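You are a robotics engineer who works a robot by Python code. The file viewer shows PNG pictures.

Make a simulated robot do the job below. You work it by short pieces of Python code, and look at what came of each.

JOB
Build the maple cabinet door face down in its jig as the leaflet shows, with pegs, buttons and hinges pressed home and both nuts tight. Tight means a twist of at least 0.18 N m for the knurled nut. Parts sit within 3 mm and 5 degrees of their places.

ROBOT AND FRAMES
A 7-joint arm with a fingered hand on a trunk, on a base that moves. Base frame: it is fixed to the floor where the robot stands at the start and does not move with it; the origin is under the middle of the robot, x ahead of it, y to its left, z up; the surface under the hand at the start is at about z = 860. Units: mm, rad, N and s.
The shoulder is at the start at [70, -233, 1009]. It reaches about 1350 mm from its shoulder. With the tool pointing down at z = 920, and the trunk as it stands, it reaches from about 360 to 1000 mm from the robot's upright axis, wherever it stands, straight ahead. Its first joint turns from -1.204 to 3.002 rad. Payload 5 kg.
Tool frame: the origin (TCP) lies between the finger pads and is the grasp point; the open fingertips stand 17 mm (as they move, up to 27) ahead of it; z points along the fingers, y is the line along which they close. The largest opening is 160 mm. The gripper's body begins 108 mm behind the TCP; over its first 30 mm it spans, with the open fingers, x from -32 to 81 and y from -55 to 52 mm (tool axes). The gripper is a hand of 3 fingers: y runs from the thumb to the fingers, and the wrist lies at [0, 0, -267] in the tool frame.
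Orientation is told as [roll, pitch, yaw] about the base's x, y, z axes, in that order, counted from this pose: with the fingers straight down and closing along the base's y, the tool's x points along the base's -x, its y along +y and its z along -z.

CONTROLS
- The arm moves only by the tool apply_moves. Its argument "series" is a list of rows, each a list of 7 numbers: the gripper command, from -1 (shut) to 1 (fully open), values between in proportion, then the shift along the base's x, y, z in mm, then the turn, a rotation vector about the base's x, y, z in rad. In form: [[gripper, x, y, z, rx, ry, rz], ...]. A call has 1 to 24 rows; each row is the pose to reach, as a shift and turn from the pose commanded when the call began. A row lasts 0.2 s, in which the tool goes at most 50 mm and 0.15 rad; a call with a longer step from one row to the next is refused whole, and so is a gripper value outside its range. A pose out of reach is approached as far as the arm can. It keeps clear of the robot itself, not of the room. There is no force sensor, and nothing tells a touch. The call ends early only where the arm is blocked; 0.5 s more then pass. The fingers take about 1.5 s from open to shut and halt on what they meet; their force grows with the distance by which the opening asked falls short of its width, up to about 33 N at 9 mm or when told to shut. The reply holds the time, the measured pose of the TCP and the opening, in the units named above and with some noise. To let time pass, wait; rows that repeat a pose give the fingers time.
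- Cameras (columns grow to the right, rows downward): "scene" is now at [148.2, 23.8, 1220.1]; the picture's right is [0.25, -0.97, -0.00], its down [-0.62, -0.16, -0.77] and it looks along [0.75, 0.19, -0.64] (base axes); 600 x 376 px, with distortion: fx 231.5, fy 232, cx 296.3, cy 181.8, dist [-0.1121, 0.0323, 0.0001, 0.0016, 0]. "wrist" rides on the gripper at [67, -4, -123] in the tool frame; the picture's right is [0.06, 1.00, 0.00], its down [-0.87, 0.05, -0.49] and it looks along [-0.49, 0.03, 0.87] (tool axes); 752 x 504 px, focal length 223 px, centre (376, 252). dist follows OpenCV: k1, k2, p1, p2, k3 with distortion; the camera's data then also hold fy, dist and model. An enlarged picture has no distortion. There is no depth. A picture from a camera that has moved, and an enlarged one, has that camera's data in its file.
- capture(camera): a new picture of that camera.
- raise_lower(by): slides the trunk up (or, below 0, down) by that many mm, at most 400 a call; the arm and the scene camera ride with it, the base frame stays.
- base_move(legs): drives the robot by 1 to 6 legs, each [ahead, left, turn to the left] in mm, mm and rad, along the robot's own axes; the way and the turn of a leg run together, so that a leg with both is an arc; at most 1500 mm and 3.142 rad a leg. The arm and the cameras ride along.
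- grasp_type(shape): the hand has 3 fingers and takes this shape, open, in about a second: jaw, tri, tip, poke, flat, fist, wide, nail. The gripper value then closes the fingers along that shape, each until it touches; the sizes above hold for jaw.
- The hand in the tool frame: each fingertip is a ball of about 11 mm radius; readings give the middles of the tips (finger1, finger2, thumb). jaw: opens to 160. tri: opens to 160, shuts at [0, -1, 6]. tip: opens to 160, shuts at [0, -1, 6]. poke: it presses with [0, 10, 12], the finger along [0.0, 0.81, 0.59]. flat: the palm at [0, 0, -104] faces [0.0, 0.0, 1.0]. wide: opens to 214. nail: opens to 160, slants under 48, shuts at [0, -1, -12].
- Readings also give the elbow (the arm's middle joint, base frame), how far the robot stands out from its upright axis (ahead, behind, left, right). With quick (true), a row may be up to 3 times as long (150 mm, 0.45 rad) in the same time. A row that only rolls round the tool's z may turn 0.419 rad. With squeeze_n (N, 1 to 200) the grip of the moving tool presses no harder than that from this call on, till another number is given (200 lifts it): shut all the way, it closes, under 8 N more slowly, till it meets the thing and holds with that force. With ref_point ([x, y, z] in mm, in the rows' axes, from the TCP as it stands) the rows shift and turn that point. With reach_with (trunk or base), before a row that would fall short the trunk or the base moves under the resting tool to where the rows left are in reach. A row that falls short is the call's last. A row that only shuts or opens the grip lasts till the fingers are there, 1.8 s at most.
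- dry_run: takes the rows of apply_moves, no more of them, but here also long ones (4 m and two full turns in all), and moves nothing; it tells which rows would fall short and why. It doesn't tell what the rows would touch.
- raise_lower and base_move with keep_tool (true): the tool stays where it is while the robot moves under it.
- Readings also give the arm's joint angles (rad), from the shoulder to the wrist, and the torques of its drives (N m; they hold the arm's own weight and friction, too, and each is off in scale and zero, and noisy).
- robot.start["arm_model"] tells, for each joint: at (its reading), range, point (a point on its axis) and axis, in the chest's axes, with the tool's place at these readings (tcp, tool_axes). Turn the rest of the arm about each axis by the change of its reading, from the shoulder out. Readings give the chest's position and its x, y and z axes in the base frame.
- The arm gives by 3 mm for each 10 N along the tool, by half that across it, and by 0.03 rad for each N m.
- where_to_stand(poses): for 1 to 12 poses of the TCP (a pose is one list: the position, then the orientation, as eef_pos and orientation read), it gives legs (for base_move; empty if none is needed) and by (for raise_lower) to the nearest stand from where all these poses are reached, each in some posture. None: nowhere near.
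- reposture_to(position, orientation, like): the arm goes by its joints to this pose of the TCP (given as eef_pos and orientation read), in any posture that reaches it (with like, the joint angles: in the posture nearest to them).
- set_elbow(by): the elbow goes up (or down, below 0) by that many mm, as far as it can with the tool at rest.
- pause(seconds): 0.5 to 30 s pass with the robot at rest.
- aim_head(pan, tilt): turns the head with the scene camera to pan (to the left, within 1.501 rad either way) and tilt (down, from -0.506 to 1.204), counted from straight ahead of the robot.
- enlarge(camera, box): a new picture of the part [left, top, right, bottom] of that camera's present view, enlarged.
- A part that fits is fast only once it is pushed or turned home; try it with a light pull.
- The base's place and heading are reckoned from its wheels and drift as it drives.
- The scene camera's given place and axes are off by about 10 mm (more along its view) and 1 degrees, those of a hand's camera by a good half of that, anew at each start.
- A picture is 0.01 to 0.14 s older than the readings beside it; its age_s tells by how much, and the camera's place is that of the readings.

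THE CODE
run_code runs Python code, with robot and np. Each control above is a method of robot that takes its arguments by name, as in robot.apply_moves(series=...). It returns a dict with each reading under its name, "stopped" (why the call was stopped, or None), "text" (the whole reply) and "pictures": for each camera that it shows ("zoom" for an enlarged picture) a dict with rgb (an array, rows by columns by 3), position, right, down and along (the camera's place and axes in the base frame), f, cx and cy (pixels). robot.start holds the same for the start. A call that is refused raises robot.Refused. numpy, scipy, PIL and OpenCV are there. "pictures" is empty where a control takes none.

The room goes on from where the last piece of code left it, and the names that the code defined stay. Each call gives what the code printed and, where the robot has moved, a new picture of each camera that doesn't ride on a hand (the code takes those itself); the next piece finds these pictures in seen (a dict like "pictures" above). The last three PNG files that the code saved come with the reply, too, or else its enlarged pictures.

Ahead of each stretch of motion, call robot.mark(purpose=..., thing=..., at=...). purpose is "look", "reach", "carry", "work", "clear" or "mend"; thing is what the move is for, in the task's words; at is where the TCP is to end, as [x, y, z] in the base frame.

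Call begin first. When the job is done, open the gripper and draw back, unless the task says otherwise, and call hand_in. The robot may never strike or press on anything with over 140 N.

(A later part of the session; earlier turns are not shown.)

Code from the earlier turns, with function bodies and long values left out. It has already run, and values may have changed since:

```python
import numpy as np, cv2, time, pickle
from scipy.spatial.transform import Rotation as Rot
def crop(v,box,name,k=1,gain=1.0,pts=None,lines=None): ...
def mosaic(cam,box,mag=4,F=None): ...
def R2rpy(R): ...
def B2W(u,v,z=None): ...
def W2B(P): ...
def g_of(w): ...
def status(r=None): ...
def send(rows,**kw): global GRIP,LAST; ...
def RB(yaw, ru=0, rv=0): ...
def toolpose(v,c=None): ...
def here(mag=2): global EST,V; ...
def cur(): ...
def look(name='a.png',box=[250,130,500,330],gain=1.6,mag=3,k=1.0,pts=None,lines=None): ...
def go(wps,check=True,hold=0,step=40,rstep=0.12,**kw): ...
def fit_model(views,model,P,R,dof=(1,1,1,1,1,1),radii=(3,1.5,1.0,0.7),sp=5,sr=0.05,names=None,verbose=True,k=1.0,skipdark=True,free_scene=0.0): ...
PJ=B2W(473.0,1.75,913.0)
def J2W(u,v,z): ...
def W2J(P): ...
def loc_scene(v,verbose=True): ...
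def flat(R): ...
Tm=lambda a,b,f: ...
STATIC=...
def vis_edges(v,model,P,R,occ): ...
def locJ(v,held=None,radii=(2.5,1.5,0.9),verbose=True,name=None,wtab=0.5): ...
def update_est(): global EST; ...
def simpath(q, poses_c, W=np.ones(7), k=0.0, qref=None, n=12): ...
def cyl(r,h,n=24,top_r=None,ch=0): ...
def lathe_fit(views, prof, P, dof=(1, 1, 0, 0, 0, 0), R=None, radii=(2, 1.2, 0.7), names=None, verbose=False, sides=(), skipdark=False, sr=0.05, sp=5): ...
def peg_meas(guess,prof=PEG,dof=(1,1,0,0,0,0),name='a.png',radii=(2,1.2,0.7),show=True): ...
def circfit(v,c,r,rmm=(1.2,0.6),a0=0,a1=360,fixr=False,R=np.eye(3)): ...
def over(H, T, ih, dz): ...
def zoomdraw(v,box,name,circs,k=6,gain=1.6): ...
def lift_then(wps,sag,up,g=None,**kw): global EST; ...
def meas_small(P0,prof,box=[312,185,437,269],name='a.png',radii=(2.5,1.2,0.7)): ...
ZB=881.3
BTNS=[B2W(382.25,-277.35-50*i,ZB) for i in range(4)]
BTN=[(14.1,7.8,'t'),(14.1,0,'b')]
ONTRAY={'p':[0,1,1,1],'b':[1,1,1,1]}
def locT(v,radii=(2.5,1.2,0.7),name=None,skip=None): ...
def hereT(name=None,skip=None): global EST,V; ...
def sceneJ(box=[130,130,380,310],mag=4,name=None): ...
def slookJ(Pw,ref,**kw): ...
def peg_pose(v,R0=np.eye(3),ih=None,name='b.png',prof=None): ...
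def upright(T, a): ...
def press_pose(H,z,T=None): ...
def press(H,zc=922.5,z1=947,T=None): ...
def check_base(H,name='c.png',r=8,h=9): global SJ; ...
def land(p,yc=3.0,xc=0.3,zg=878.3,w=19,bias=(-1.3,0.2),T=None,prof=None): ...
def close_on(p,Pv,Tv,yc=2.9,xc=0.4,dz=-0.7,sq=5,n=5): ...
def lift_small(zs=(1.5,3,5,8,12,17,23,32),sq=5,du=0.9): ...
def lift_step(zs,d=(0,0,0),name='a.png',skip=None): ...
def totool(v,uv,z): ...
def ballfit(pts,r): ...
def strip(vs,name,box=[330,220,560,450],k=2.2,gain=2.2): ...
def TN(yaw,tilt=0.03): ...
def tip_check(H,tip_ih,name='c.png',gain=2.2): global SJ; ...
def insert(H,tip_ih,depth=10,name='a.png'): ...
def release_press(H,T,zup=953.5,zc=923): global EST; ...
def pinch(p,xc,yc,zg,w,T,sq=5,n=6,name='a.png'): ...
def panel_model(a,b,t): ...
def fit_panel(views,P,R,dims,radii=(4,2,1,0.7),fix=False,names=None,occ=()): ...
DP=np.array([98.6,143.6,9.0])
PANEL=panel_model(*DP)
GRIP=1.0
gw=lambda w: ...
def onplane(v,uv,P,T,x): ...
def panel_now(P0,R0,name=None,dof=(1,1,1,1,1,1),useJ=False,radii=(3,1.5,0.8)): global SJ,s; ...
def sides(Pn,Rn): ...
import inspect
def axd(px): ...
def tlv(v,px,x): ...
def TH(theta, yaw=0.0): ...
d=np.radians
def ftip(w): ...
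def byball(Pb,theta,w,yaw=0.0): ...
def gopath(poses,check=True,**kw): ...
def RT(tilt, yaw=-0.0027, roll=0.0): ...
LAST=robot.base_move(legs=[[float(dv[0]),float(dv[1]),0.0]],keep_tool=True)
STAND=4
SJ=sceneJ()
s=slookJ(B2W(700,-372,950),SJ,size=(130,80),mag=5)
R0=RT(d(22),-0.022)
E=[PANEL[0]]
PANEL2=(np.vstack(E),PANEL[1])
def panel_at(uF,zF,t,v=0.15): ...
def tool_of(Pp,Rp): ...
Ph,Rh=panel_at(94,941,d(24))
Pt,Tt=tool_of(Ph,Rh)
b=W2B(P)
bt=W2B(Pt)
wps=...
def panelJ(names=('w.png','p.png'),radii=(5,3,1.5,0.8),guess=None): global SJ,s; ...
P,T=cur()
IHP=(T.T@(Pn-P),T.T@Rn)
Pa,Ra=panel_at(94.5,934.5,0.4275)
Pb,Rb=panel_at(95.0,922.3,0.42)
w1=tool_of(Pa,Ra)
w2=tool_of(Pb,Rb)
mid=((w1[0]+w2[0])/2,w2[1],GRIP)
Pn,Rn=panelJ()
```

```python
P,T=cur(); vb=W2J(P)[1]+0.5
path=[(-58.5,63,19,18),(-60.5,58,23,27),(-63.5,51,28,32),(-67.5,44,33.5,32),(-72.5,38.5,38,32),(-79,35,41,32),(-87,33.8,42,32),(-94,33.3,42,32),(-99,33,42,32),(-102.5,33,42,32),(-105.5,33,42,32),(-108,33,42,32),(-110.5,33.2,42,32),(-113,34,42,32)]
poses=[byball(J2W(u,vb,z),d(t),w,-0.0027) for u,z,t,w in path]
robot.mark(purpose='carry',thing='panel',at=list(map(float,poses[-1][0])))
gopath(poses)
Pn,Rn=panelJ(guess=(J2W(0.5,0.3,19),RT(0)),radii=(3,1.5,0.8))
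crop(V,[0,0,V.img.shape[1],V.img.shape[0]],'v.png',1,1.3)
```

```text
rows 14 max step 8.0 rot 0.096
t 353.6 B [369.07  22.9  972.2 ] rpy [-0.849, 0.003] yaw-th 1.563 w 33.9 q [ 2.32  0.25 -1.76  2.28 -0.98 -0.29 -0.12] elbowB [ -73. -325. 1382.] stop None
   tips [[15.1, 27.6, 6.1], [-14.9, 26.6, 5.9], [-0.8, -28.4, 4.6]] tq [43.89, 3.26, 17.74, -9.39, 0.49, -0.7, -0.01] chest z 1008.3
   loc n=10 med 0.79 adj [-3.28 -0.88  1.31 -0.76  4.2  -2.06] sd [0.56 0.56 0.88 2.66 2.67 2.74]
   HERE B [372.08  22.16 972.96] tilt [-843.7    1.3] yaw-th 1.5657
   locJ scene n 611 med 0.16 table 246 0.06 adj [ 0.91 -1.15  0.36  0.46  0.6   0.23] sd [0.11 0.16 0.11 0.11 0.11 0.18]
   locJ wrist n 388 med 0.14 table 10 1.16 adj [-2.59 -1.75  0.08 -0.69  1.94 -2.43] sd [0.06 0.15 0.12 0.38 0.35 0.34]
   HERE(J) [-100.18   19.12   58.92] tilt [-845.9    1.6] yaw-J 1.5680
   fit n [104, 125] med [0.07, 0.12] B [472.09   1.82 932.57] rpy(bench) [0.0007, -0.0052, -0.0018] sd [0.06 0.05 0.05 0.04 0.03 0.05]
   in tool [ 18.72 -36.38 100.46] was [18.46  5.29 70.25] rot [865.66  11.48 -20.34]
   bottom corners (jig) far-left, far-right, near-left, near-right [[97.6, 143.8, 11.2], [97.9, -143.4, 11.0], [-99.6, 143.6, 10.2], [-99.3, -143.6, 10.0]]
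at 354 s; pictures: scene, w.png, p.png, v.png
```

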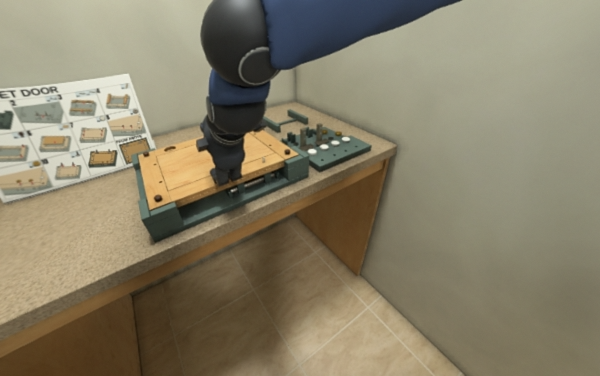

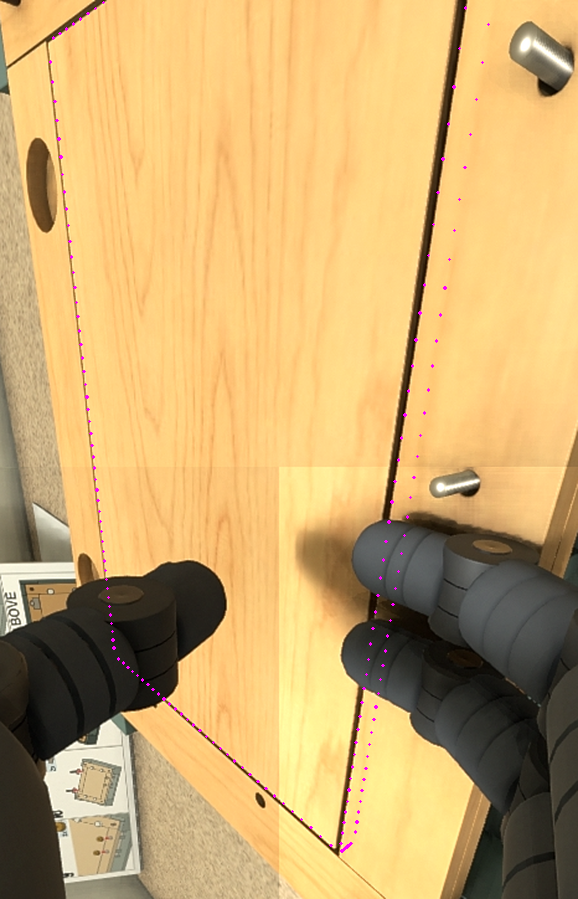

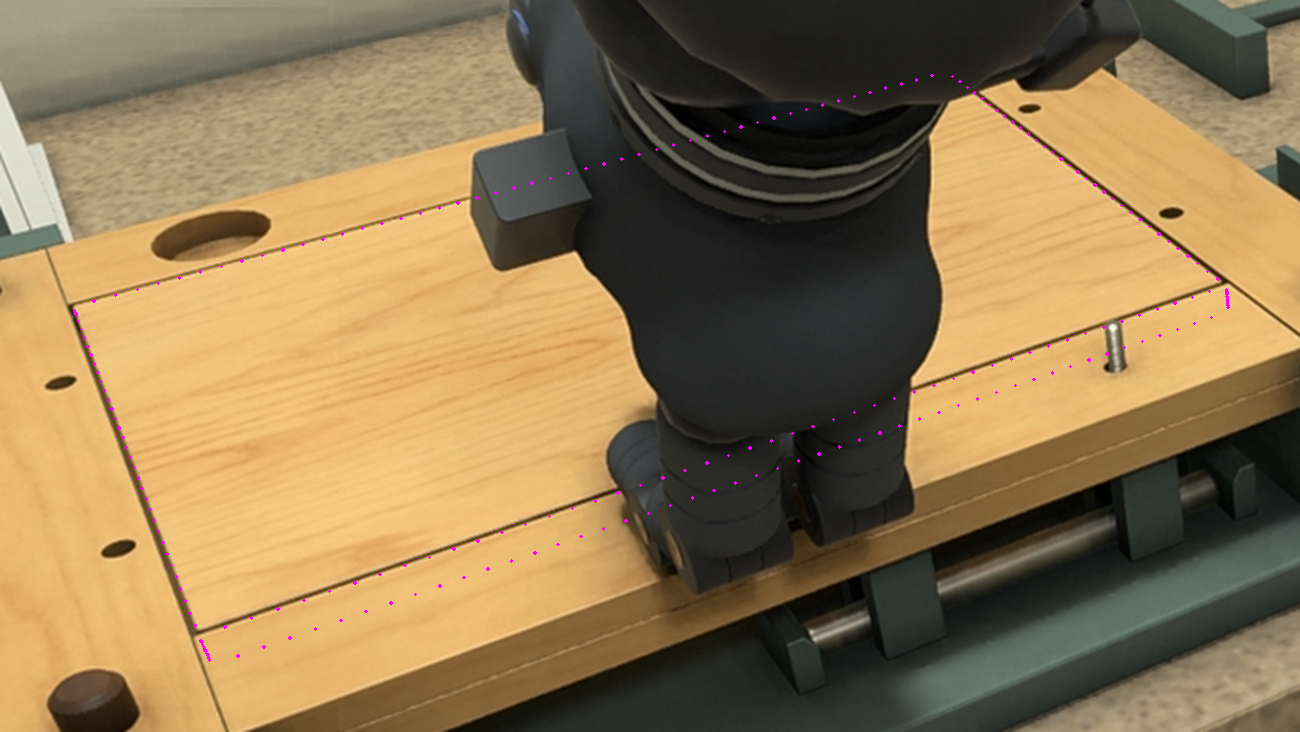

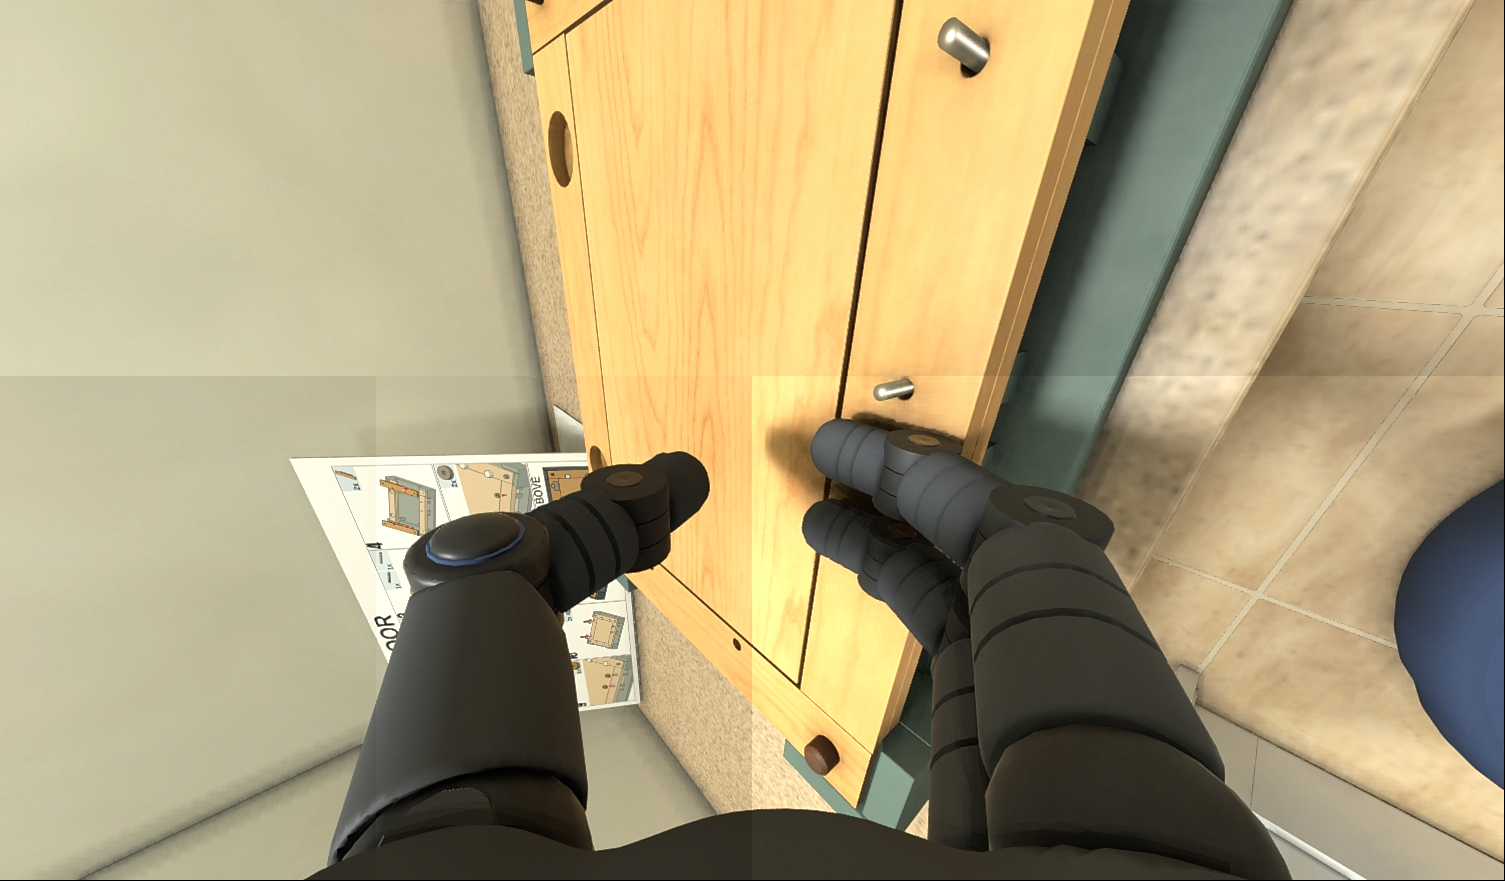

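```python
STATIC['panel']=(PANEL,J2W(0,0.15,19),RT(0)); 
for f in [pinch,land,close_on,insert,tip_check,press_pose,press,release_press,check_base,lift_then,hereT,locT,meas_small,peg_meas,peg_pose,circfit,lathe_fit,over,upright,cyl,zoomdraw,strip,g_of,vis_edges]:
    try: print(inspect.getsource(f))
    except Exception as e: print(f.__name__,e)
print('BTN',BTN,'BTNS',BTNS,'ONTRAY',ONTRAY,'ZB',ZB)
```

```text
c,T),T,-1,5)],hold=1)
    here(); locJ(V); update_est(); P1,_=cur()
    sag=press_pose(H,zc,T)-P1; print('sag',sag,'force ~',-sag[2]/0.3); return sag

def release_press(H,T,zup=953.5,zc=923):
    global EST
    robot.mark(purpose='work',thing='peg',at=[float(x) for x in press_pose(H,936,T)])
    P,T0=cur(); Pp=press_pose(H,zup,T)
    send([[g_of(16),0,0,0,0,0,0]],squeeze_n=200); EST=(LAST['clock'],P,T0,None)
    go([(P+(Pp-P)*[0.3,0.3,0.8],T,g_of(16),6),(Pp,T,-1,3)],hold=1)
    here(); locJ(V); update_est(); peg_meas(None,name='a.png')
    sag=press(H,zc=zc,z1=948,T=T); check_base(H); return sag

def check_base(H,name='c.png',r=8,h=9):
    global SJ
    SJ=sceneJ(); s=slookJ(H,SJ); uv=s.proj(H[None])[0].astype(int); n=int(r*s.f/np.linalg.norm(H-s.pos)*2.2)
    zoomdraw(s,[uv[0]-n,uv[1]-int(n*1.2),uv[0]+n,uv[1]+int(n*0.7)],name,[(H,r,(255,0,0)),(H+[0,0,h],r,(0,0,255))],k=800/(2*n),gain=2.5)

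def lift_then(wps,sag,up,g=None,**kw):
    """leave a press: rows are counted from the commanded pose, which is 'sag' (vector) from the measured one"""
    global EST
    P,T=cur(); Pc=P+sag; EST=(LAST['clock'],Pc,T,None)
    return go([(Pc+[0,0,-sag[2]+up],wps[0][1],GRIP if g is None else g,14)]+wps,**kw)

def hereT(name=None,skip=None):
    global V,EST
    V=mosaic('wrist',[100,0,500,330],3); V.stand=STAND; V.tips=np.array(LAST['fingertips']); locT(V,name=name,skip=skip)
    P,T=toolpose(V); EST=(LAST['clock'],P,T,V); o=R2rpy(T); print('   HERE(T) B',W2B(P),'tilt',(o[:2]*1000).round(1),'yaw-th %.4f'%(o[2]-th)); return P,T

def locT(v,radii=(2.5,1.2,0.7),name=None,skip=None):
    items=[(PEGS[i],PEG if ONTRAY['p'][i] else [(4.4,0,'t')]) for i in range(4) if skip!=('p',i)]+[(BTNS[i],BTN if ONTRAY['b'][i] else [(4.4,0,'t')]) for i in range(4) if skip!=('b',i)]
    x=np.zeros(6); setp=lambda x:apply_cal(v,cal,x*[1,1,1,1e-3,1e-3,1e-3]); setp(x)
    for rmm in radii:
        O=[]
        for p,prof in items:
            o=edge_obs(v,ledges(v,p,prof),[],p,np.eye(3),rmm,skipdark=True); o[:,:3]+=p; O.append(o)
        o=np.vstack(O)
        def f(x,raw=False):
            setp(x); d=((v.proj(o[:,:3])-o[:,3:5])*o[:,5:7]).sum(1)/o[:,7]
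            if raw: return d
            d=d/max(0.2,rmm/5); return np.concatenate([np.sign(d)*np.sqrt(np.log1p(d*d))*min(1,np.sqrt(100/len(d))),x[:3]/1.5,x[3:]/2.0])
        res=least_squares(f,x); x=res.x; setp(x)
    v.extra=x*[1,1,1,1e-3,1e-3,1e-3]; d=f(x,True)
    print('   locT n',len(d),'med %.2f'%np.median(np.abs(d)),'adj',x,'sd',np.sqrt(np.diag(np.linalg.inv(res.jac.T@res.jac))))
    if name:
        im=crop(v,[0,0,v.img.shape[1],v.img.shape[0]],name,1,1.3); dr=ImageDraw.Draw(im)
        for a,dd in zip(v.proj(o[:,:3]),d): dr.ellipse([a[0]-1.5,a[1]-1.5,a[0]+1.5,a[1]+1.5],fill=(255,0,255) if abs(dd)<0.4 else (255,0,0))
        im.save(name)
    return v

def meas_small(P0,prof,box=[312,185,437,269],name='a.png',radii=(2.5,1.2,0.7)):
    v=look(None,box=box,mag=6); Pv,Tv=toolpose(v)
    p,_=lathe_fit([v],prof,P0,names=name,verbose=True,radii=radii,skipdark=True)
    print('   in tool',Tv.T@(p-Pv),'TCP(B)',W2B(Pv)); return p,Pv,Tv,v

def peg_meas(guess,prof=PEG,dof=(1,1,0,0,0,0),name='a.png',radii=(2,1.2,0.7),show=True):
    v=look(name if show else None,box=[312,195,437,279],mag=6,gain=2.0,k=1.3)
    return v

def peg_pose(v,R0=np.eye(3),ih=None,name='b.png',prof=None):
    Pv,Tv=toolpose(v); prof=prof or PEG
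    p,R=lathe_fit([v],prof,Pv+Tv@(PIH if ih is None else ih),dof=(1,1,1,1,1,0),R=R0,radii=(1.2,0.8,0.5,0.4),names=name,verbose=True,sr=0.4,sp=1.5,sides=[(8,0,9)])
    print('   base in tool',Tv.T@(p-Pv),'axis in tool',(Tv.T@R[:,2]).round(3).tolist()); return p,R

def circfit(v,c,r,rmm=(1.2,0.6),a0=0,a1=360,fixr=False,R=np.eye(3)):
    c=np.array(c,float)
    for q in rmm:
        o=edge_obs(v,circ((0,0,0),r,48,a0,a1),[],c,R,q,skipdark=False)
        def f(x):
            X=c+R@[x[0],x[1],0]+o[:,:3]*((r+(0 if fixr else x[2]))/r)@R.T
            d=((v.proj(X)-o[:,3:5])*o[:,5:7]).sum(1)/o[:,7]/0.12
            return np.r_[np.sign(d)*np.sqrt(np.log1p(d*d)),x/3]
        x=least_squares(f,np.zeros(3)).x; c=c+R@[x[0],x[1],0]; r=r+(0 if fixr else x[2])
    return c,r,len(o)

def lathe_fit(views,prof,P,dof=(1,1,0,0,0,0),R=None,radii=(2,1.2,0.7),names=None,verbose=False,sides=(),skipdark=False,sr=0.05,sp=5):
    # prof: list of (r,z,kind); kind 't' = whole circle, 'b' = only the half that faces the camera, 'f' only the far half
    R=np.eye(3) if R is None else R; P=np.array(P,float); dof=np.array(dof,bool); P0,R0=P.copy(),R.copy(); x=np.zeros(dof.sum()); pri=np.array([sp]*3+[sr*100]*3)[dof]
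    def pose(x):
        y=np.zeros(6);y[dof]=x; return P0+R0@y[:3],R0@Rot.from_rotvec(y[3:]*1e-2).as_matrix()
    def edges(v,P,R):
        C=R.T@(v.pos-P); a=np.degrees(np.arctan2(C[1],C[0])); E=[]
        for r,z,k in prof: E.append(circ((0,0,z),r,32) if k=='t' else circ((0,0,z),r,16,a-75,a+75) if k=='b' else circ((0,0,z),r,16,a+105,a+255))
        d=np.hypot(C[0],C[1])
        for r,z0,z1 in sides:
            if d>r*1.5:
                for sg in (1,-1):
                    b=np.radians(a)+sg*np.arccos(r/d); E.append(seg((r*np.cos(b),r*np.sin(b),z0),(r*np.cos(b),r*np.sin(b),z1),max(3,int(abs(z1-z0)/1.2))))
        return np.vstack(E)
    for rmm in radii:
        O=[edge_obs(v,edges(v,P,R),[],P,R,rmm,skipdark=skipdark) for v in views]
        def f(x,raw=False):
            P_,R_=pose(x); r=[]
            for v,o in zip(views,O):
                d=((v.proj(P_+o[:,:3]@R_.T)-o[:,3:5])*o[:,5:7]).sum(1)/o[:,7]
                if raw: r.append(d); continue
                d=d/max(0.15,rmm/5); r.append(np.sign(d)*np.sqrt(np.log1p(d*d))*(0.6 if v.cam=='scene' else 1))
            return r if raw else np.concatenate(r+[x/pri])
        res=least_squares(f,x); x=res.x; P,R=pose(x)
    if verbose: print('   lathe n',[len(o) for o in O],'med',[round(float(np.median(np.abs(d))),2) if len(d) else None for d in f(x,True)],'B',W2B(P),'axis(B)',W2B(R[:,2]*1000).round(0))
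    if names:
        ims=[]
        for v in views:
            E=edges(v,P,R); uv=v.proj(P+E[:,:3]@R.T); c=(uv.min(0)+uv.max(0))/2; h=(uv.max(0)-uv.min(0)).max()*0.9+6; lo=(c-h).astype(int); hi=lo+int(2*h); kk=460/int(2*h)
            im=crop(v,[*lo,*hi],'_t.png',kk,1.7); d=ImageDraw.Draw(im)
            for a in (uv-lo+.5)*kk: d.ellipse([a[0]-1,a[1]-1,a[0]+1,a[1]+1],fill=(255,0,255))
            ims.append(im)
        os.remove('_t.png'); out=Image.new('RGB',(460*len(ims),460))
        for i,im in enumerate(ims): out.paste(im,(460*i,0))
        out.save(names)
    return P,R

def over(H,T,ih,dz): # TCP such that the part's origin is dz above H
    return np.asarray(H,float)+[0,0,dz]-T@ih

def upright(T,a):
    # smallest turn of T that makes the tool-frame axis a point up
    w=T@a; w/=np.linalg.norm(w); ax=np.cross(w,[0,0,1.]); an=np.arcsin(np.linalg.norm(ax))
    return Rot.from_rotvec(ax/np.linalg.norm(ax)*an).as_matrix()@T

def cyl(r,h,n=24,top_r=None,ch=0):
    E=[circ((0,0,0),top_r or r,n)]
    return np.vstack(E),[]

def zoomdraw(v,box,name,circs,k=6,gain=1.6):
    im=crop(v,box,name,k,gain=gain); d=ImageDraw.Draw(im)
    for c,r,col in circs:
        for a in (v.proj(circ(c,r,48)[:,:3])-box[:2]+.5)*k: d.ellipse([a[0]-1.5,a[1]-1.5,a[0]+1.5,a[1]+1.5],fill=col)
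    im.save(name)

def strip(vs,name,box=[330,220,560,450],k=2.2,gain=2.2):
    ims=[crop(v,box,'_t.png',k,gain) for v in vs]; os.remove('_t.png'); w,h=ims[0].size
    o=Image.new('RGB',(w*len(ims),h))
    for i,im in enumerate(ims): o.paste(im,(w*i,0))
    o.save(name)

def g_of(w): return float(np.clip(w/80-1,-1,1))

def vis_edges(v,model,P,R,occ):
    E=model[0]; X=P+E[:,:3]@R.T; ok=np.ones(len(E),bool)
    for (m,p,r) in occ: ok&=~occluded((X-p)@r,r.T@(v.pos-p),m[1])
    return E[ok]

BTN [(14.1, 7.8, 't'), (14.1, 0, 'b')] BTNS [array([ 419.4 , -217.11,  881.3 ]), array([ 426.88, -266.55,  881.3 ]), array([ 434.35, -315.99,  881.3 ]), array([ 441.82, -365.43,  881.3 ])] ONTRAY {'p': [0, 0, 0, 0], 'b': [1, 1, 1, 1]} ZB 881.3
at 354 s; pictures: none, as the robot has not moved
```

```python
cp=np.array(LAST['chest position']); CA=np.array(LAST['chest axes']); q0=np.array(LAST['joint angles'])
for fw in (0,100,180):
  for yaw in (0,0.78,1.57):
    c=cp+B2W(fw,0,0); T=RB(yaw)
    pts_=[('b1',B2W(382,-277,881)),('h',J2W(50,153,25)),('b4',B2W(382,-427,881)),('h',J2W(-50,-153,25)),('w1',B2W(486,-288,866)),('s',J2W(-123,-17,25)),('n1',B2W(498,-432,868)),('n2',B2W(452,-462,868)),('hg',B2W(450,-364,930)),('cup',J2W(130,100,85)),('cup',J2W(130,-100,85))]
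    out=simpath(q0,[(CA@(p-c),CA@T) for n,p in pts_],k=0.03,qref=np.array([2.3,0.5,-1.9,1.8,-0.7,0.6,1.0]))
    print(fw,yaw,' '.join('%s:e%d,q4=%.1f,q7=%.1f,v%d'%(n,e,q[3],q[6],W2B(c+CA.T@el)[1]) for (n,p),(q,e,el) in zip(pts_,out)))
```

```text
0 0 b1:e0,q4=1.6,q7=0.6,v-366 h:e0,q4=1.2,q7=0.9,v-49 b4:e0,q4=1.4,q7=0.4,v-354 h:e0,q4=1.6,q7=0.8,v-256 w1:e0,q4=1.3,q7=0.6,v-268 s:e0,q4=1.8,q7=1.1,v-236 n1:e0,q4=1.0,q7=0.3,v-284 n2:e0,q4=1.1,q7=0.4,v-309 hg:e0,q4=1.3,q7=0.5,v-271 cup:e18,q4=1.0,q7=0.8,v-35 cup:e0,q4=0.9,q7=0.7,v-58
0 0.78 b1:e0,q4=1.6,q7=-0.2,v-352 h:e0,q4=1.2,q7=0.2,v-38 b4:e0,q4=1.4,q7=-0.3,v-327 h:e0,q4=1.6,q7=0.1,v-223 w1:e0,q4=1.3,q7=-0.1,v-239 s:e0,q4=1.8,q7=0.4,v-196 n1:e0,q4=1.0,q7=-0.4,v-279 n2:e0,q4=1.1,q7=-0.4,v-308 hg:e0,q4=1.3,q7=-0.2,v-259 cup:e19,q4=1.1,q7=0.2,v-27 cup:e0,q4=1.0,q7=0.1,v-55
0 1.57 b1:e0,q4=1.6,q7=-0.9,v-333 h:e0,q4=1.3,q7=-0.5,v-24 b4:e0,q4=1.4,q7=-1.1,v-323 h:e0,q4=1.6,q7=-0.7,v-206 w1:e0,q4=1.4,q7=-0.8,v-221 s:e0,q4=1.8,q7=-0.3,v-159 n1:e0,q4=1.0,q7=-1.2,v-278 n2:e0,q4=1.1,q7=-1.2,v-309 hg:e0,q4=1.3,q7=-1.0,v-253 cup:e17,q4=1.1,q7=-0.5,v-22 cup:e0,q4=1.0,q7=-0.6,v-54
100 0 b1:e0,q4=1.8,q7=0.7,v-408 h:e0,q4=1.6,q7=1.2,v-121 b4:e0,q4=1.6,q7=0.4,v-399 h:e0,q4=1.8,q7=0.9,v-308 w1:e0,q4=1.6,q7=0.7,v-330 s:e0,q4=2.0,q7=1.2,v-280 n1:e0,q4=1.4,q7=0.4,v-342 n2:e0,q4=1.4,q7=0.4,v-361 hg:e0,q4=1.6,q7=0.5,v-327 cup:e0,q4=1.3,q7=1.0,v-58 cup:e0,q4=1.3,q7=0.8,v-141
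100 0.78 b1:e0,q4=1.8,q7=-0.1,v-397 h:e0,q4=1.6,q7=0.4,v-109 b4:e0,q4=1.7,q7=-0.3,v-376 h:e0,q4=1.8,q7=0.2,v-282 w1:e0,q4=1.6,q7=-0.1,v-303 s:e0,q4=2.1,q7=0.5,v-250 n1:e0,q4=1.4,q7=-0.3,v-318 n2:e0,q4=1.4,q7=-0.3,v-346 hg:e0,q4=1.6,q7=-0.2,v-301 cup:e0,q4=1.3,q7=0.3,v-41 cup:e0,q4=1.3,q7=0.1,v-116
100 1.57 b1:e0,q4=1.8,q7=-0.9,v-383 h:e0,q4=1.6,q7=-0.3,v-95 b4:e0,q4=1.7,q7=-1.1,v-363 h:e0,q4=1.8,q7=-0.6,v-260 w1:e0,q4=1.6,q7=-0.8,v-278 s:e0,q4=2.1,q7=-0.3,v-216 n1:e0,q4=1.4,q7=-1.1,v-321 n2:e0,q4=1.4,q7=-1.1,v-346 hg:e0,q4=1.6,q7=-0.9,v-287 cup:e0,q4=1.3,q7=-0.4,v-27 cup:e0,q4=1.4,q7=-0.5,v-94
180 0 b1:e0,q4=2.0,q7=0.7,v-432 h:e0,q4=1.8,q7=1.3,v-160 b4:e0,q4=1.8,q7=0.4,v-425 h:e0,q4=2.0,q7=1.0,v-340 w1:e0,q4=1.8,q7=0.7,v-368 s:e0,q4=2.2,q7=1.3,v-306 n1:e0,q4=1.6,q7=0.4,v-382 n2:e0,q4=1.6,q7=0.4,v-397 hg:e0,q4=1.7,q7=0.5,v-364 cup:e0,q4=1.5,q7=1.1,v-117 cup:e0,q4=1.5,q7=0.8,v-200
180 0.78 b1:e0,q4=2.0,q7=-0.0,v-424 h:e0,q4=1.8,q7=0.6,v-150 b4:e0,q4=1.8,q7=-0.3,v-408 h:e0,q4=2.0,q7=0.2,v-320 w1:e0,q4=1.8,q7=-0.0,v-347 s:e0,q4=2.2,q7=0.6,v-284 n1:e0,q4=1.6,q7=-0.3,v-362 n2:e0,q4=1.6,q7=-0.3,v-373 hg:e0,q4=1.8,q7=-0.2,v-332 cup:e0,q4=1.6,q7=0.4,v-95 cup:e0,q4=1.6,q7=0.2,v-168
180 1.57 b1:e0,q4=2.0,q7=-0.8,v-414 h:e0,q4=1.8,q7=-0.2,v-139 b4:e0,q4=1.8,q7=-1.1,v-386 h:e0,q4=2.0,q7=-0.6,v-294 w1:e0,q4=1.8,q7=-0.8,v-320 s:e0,q4=2.2,q7=-0.2,v-255 n1:e0,q4=1.6,q7=-1.1,v-347 n2:e0,q4=1.6,q7=-1.1,v-374 hg:e0,q4=1.8,q7=-1.0,v-321 cup:e0,q4=1.6,q7=-0.3,v-80 cup:e0,q4=1.6,q7=-0.5,v-141
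at 354 s; pictures: none, as the robot has not moved
```

```python
P,T=cur(); b=W2B(P); TB=[TN(2.0),TN(1.57),TN(1.14),TN(1.14)]
robot.mark(purpose='clear',thing='panel',at=list(map(float,B2W(385,-170,1020))))
go([(B2W(b[0]-3,b[1]-5,b[2]+32),TH(d(47),0),GRIP,20),(B2W(385,-170,1020),TN(1.8),GRIP)],step=42,rstep=0.13)
robot.mark(purpose='reach',thing='button',at=list(map(float,BTNS[0])))
LAST=robot.grasp_type(shape='nail'); GRIP=1.0
go([(BTNS[0]+B2W(0,50,125),TN(1.9),g_of(38),12),(BTNS[0]+[0,0,75],TB[0],g_of(38),22),(BTNS[0]+[0,0,32],TB[0],g_of(38),16)],hold=1)
hereT('t.png'); p,Pv,Tv,v=meas_small(BTNS[0],BTN,box=[290,165,460,280]); look('b.png',box=[270,170,490,310],mag=4,gain=1.8)
```

```text
t 355.8 B [ 380.8  -166.48 1019.5 ] rpy [0.022, -0.008] yaw-th 1.799 w 33.3 q [ 2.44  0.12 -2.1   1.56 -1.22  0.88 -1.11] elbowB [ -53. -249. 1424.] stop None
   tips [[15.1, 27.6, 6.1], [-15.5, 25.1, 5.7], [-0.8, -28.4, 4.6]] tq [56.72, 6.1, 16.57, -13.17, 0.17, -0.1, 0.02] chest z 1008.4
t 360.0 B [ 376.64 -279.62  910.6 ] rpy [0.03, 0.003] yaw-th 1.998 w 37.9 q [ 2.34  0.2  -2.26  1.59 -1.1   0.74 -1.37] elbowB [ -52. -308. 1380.] stop None
   tips [[14.7, 29.3, -11.6], [-14.1, 28.5, -12.3], [0.0, -31.0, -13.0]] tq [61.6, 3.16, 17.96, -12.41, 0.21, -0.32, 0.0] chest z 1009.1
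   locT n 102 med 0.16 adj [-0.47 -0.21  0.1  -1.68  0.24  2.56] sd [0.26 0.3  0.15 1.62 1.58 0.93]
   HERE(T) B [ 380.69 -278.79  910.65] tilt [32.6  3.5] yaw-th 2.0030
   lathe n [40] med [0.09] B [ 381.79 -277.22  881.3 ] axis(B) [   0.    0. 1000.]
   in tool [-1.07 -2.61 29.28] TCP(B) [ 380.69 -278.79  910.65]
at 360 s; pictures: scene, t.png, a.png, b.png
```

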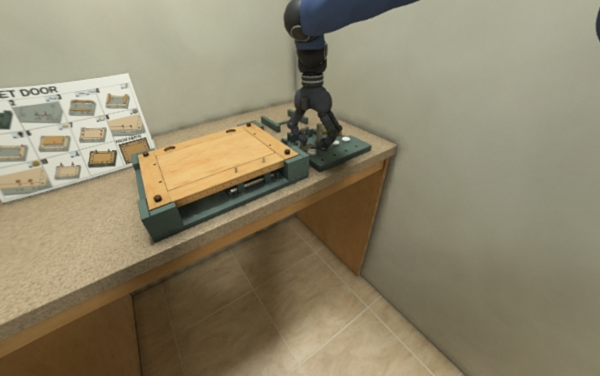

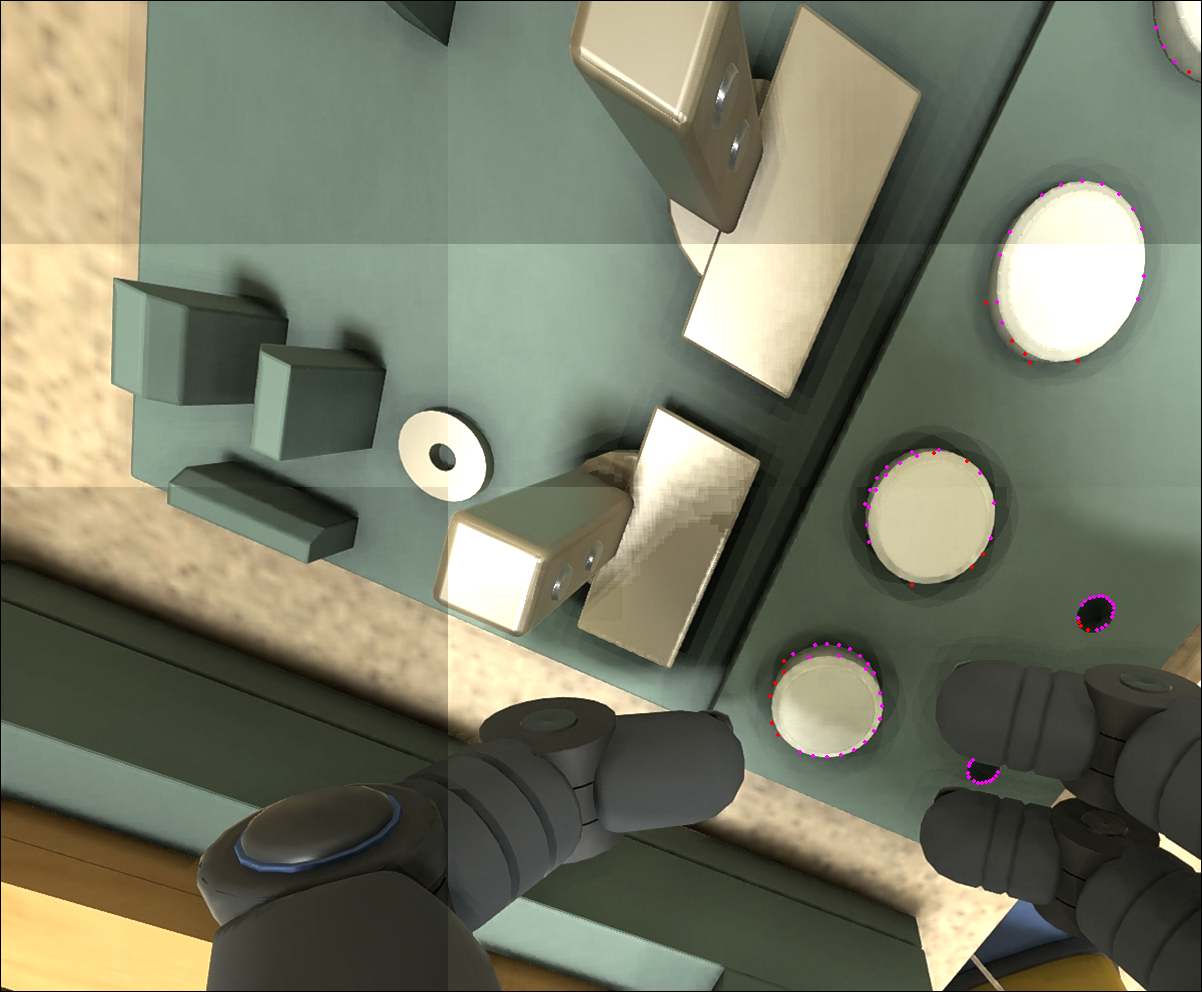

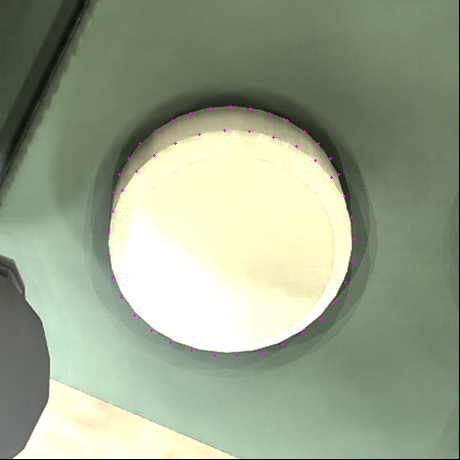

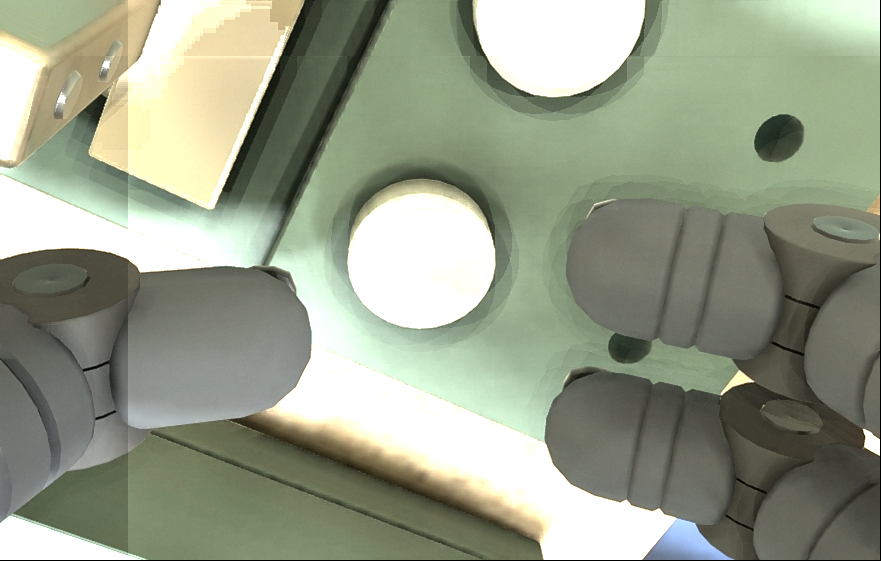

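```python
v0=pinch(p,0.3,1.5,880.0,38,TB[0],name=None)
robot.mark(purpose='carry',thing='button',at=list(map(float,BTNS[0]+[0,0,12])))
send([[-1,0,0,z,0,0,0] for z in (2,5,11)]); status()
hereT(skip=('b',0)); v1=look('b.png',box=[300,185,460,290],mag=5,gain=1.8)
SJ=sceneJ(); s=slookJ(BTNS[0],SJ,size=(50,34)); crop(s,[0,0,s.img.shape[1],s.img.shape[0]],'s.png',3,1.6)
```

```text
t 363.7 B [ 378.45 -277.67  884.2 ] rpy [0.03, 0.003] yaw-th 1.998 w 16.3 q [ 2.31  0.2  -2.25  1.61 -1.08  0.7  -1.35] elbowB [ -42. -318. 1365.] stop None
   tips [[14.7, 17.0, -10.8], [-14.3, 17.7, -10.8], [1.2, -21.9, -14.2]] tq [62.05, 2.84, 18.01, -12.26, 0.45, -0.36, 0.05] chest z 1009.1
t 364.7 B [ 378.13 -275.8   892.8 ] rpy [0.03, 0.003] yaw-th 1.998 w 15.7 q [ 2.32  0.2  -2.25  1.6  -1.09  0.71 -1.35] elbowB [ -45. -313. 1371.] stop None
   tips [[14.7, 17.0, -10.8], [-14.3, 17.7, -10.8], [1.2, -21.9, -14.2]] tq [61.93, 2.58, 17.47, -12.44, 0.11, -0.13, -0.02] chest z 1009.1
   locT n 85 med 0.14 adj [-0.23 -0.2  -0.54 -1.71 -1.53  4.48] sd [0.24 0.27 0.23 1.73 1.77 0.93]
   HERE(T) B [ 382.87 -276.74  892.93] tilt [30.   4.6] yaw-th 2.0057
   locJ scene n 911 med 0.19 table 207 0.06 adj [ 1.08 -0.94  0.31  0.36  0.59  0.08] sd [0.12 0.17 0.12 0.13 0.11 0.2 ]
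at 365 s; pictures: scene, b.png, s.png
```

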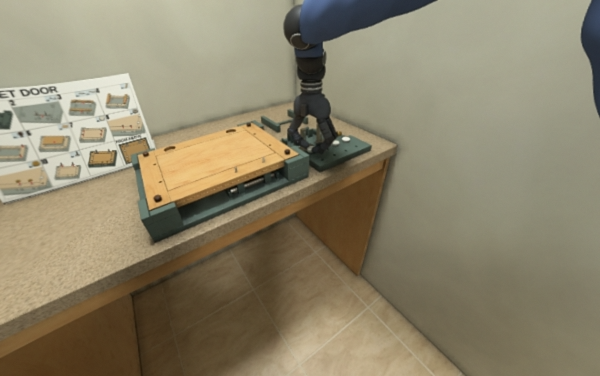

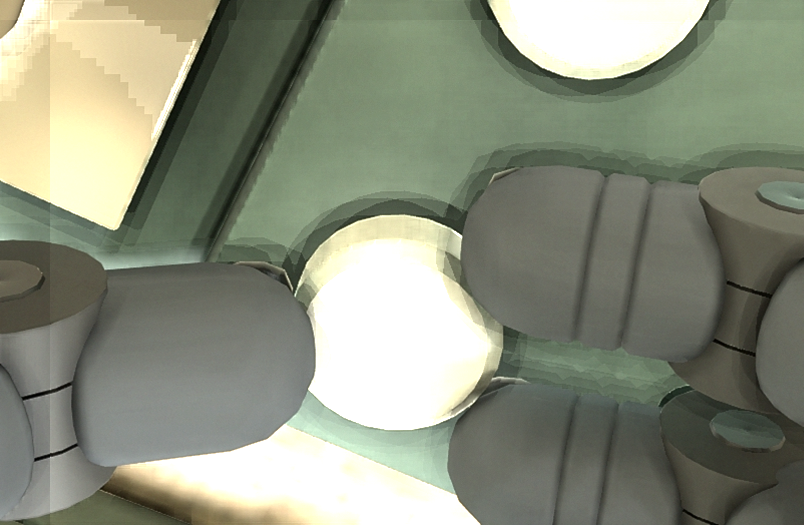

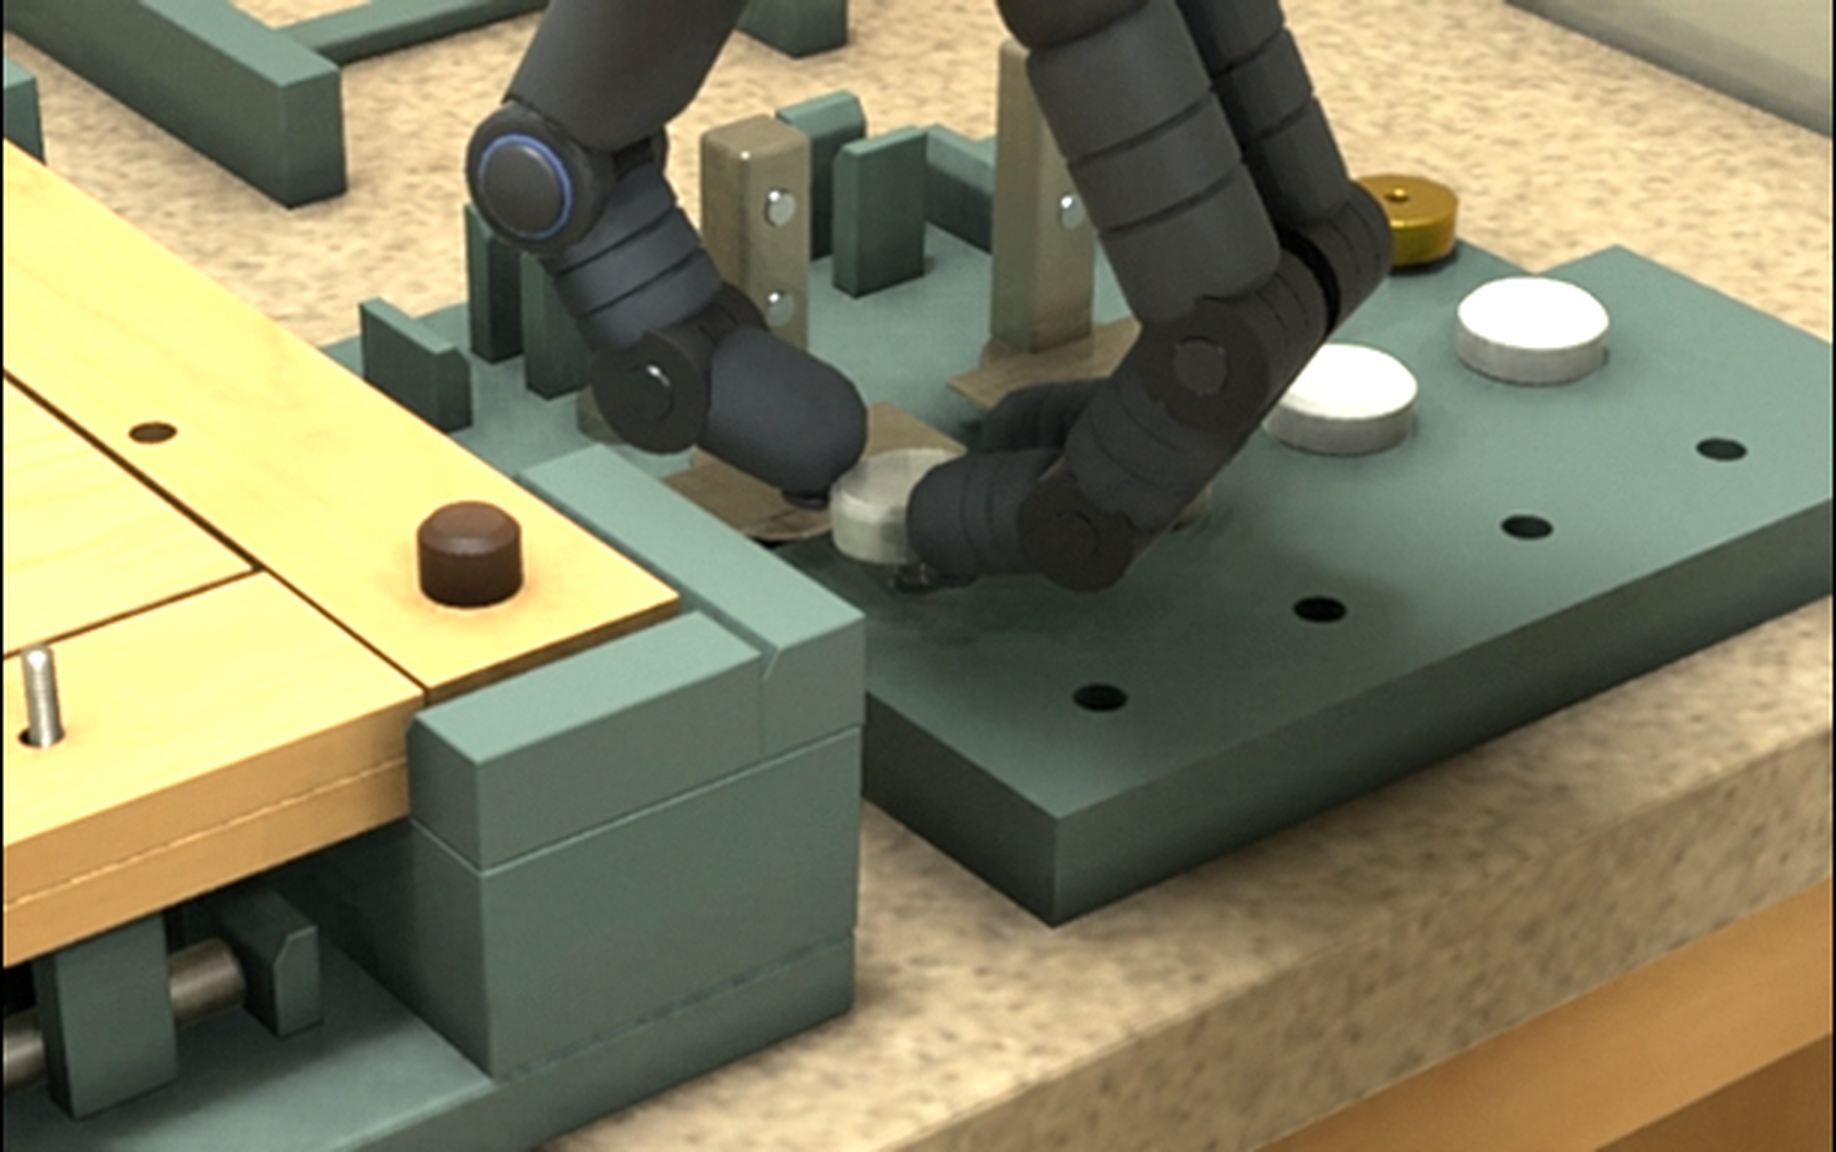

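```python
def btn_pose(v,ih=(0.3,1,0),R0=np.eye(3),name='b.png',extra=()):
    Pv,Tv=toolpose(v)
    p,R=lathe_fit([v,*extra],BTN,Pv+Tv@np.array(ih,float),dof=(1,1,1,1,1,0),R=R0,radii=(2.5,1.5,0.8,0.5),names=name,verbose=True,sr=0.3,sp=2.5,skipdark=True)
    print('   base in tool',Tv.T@(p-Pv),'axis in tool',(Tv.T@R[:,2]).round(3).tolist()); return p,R
p1,R1=btn_pose(v1,(0.3,1,3),name=None)
send([[-1,0,0,z,0,0,0] for z in (7,15,23,30)]); status(); ONTRAY['b'][0]=0
hereT(); v1=look(None,box=[300,185,460,290],mag=5,gain=1.8); p1,R1=btn_pose(v1,(0.3,1,3))
SJ=sceneJ(); s=slookJ(p1,SJ,size=(40,26)); zoomdraw(s,[0,0,s.img.shape[1],s.img.shape[0]],'s.png',[(p1,14.1,(255,0,0)),(p1-R1[:,2]*15,3.8,(0,255,255))],k=2,gain=1.8)
```

```text
lathe n [35] med [0.09] B [ 382.21 -275.34  890.19] axis(B) [ 179. -323.  929.]
   base in tool [-1.57 -0.07  2.72] axis in tool [0.373, 0.002, -0.928]
t 365.8 B [ 379.24 -277.18  923.5 ] rpy [0.028, 0.003] yaw-th 1.998 w 15.6 q [ 2.35  0.19 -2.25  1.57 -1.11  0.76 -1.38] elbowB [ -48. -306. 1383.] stop None
   tips [[14.7, 17.0, -10.8], [-14.3, 17.7, -10.8], [1.2, -21.9, -14.2]] tq [61.52, 2.67, 16.63, -12.62, 0.14, -0.17, 0.0] chest z 1009.1
   locT n 86 med 0.11 adj [-1.39  0.89  0.06 -0.19 -0.04  0.63] sd [0.31 0.32 0.2  1.74 1.82 1.1 ]
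   HERE(T) B [ 383.09 -276.8   924.18] tilt [29.1  2.1] yaw-th 2.0024
   lathe n [31] med [0.06] B [ 382.42 -275.13  920.93] axis(B) [ 181. -329.  927.]
   base in tool [-1.8  -0.19  3.25] axis in tool [0.376, -0.0, -0.926]
   locJ scene n 920 med 0.20 table 202 0.08 adj [ 1.04 -0.93  0.31  0.35  0.53  0.08] sd [0.12 0.17 0.12 0.14 0.11 0.2 ]
at 366 s; pictures: scene, b.png, s.png
```

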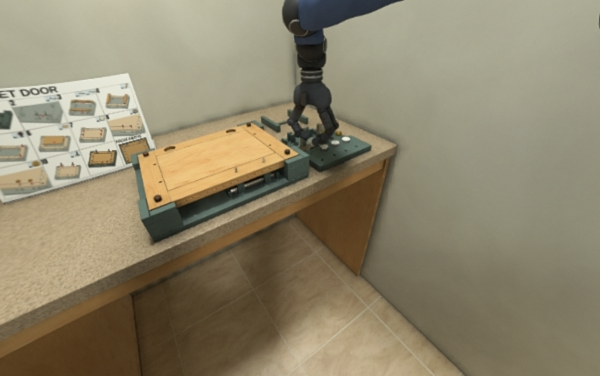

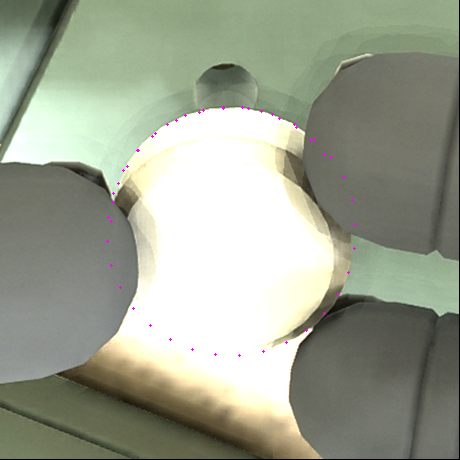

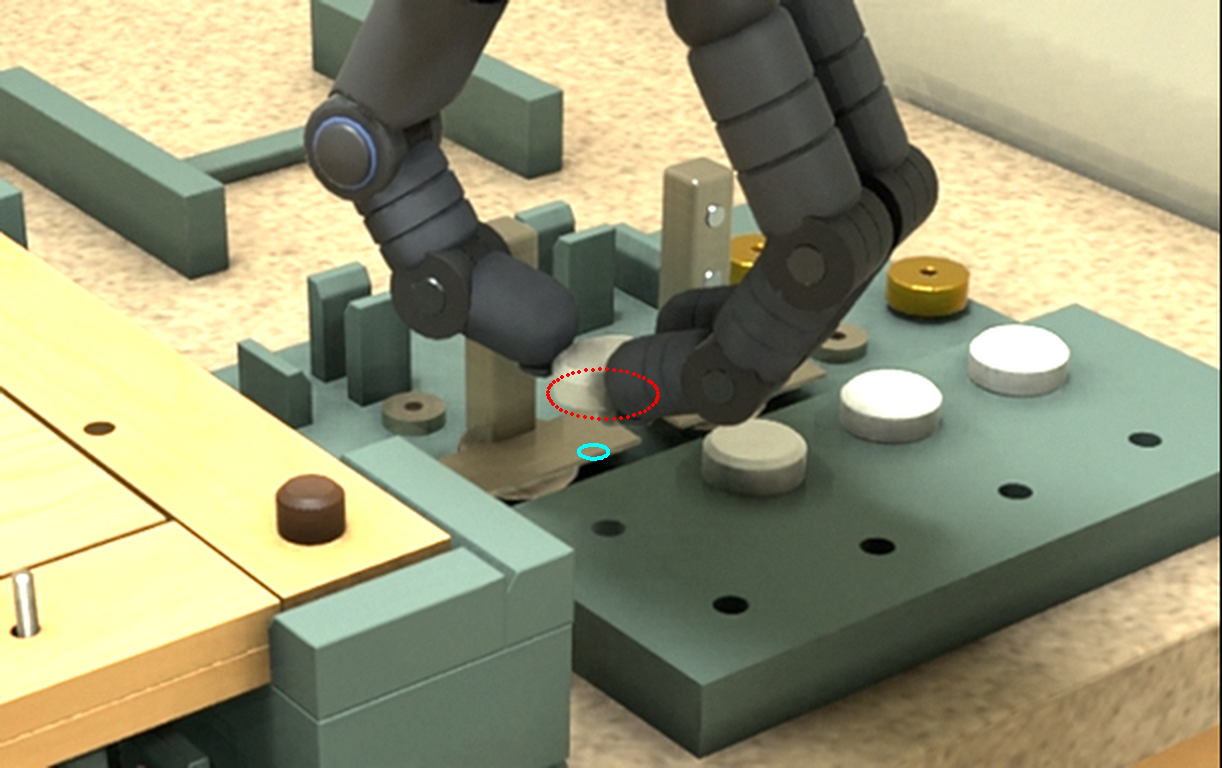

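```python
v1=look('b.png',box=[318,195,438,275],mag=6,gain=0.95,k=1.7)
s=slookJ(p1,SJ,size=(100,62)); uv=s.proj(p1[None])[0].astype(int); crop(s,[uv[0]-60,uv[1]-45,uv[0]+60,uv[1]+45],'s.png',9,1.3)
print(s.f/np.linalg.norm(p1-s.pos))
lv=slookJ(B2W(700,350,1000),SJ,size=(150,110),mag=6); crop(lv,[0,0,lv.img.shape[1],lv.img.shape[0]],'l.png',1.3,1.2)
```

```text
1.9185120753304652
at 366 s; pictures: b.png, s.png, l.png
```

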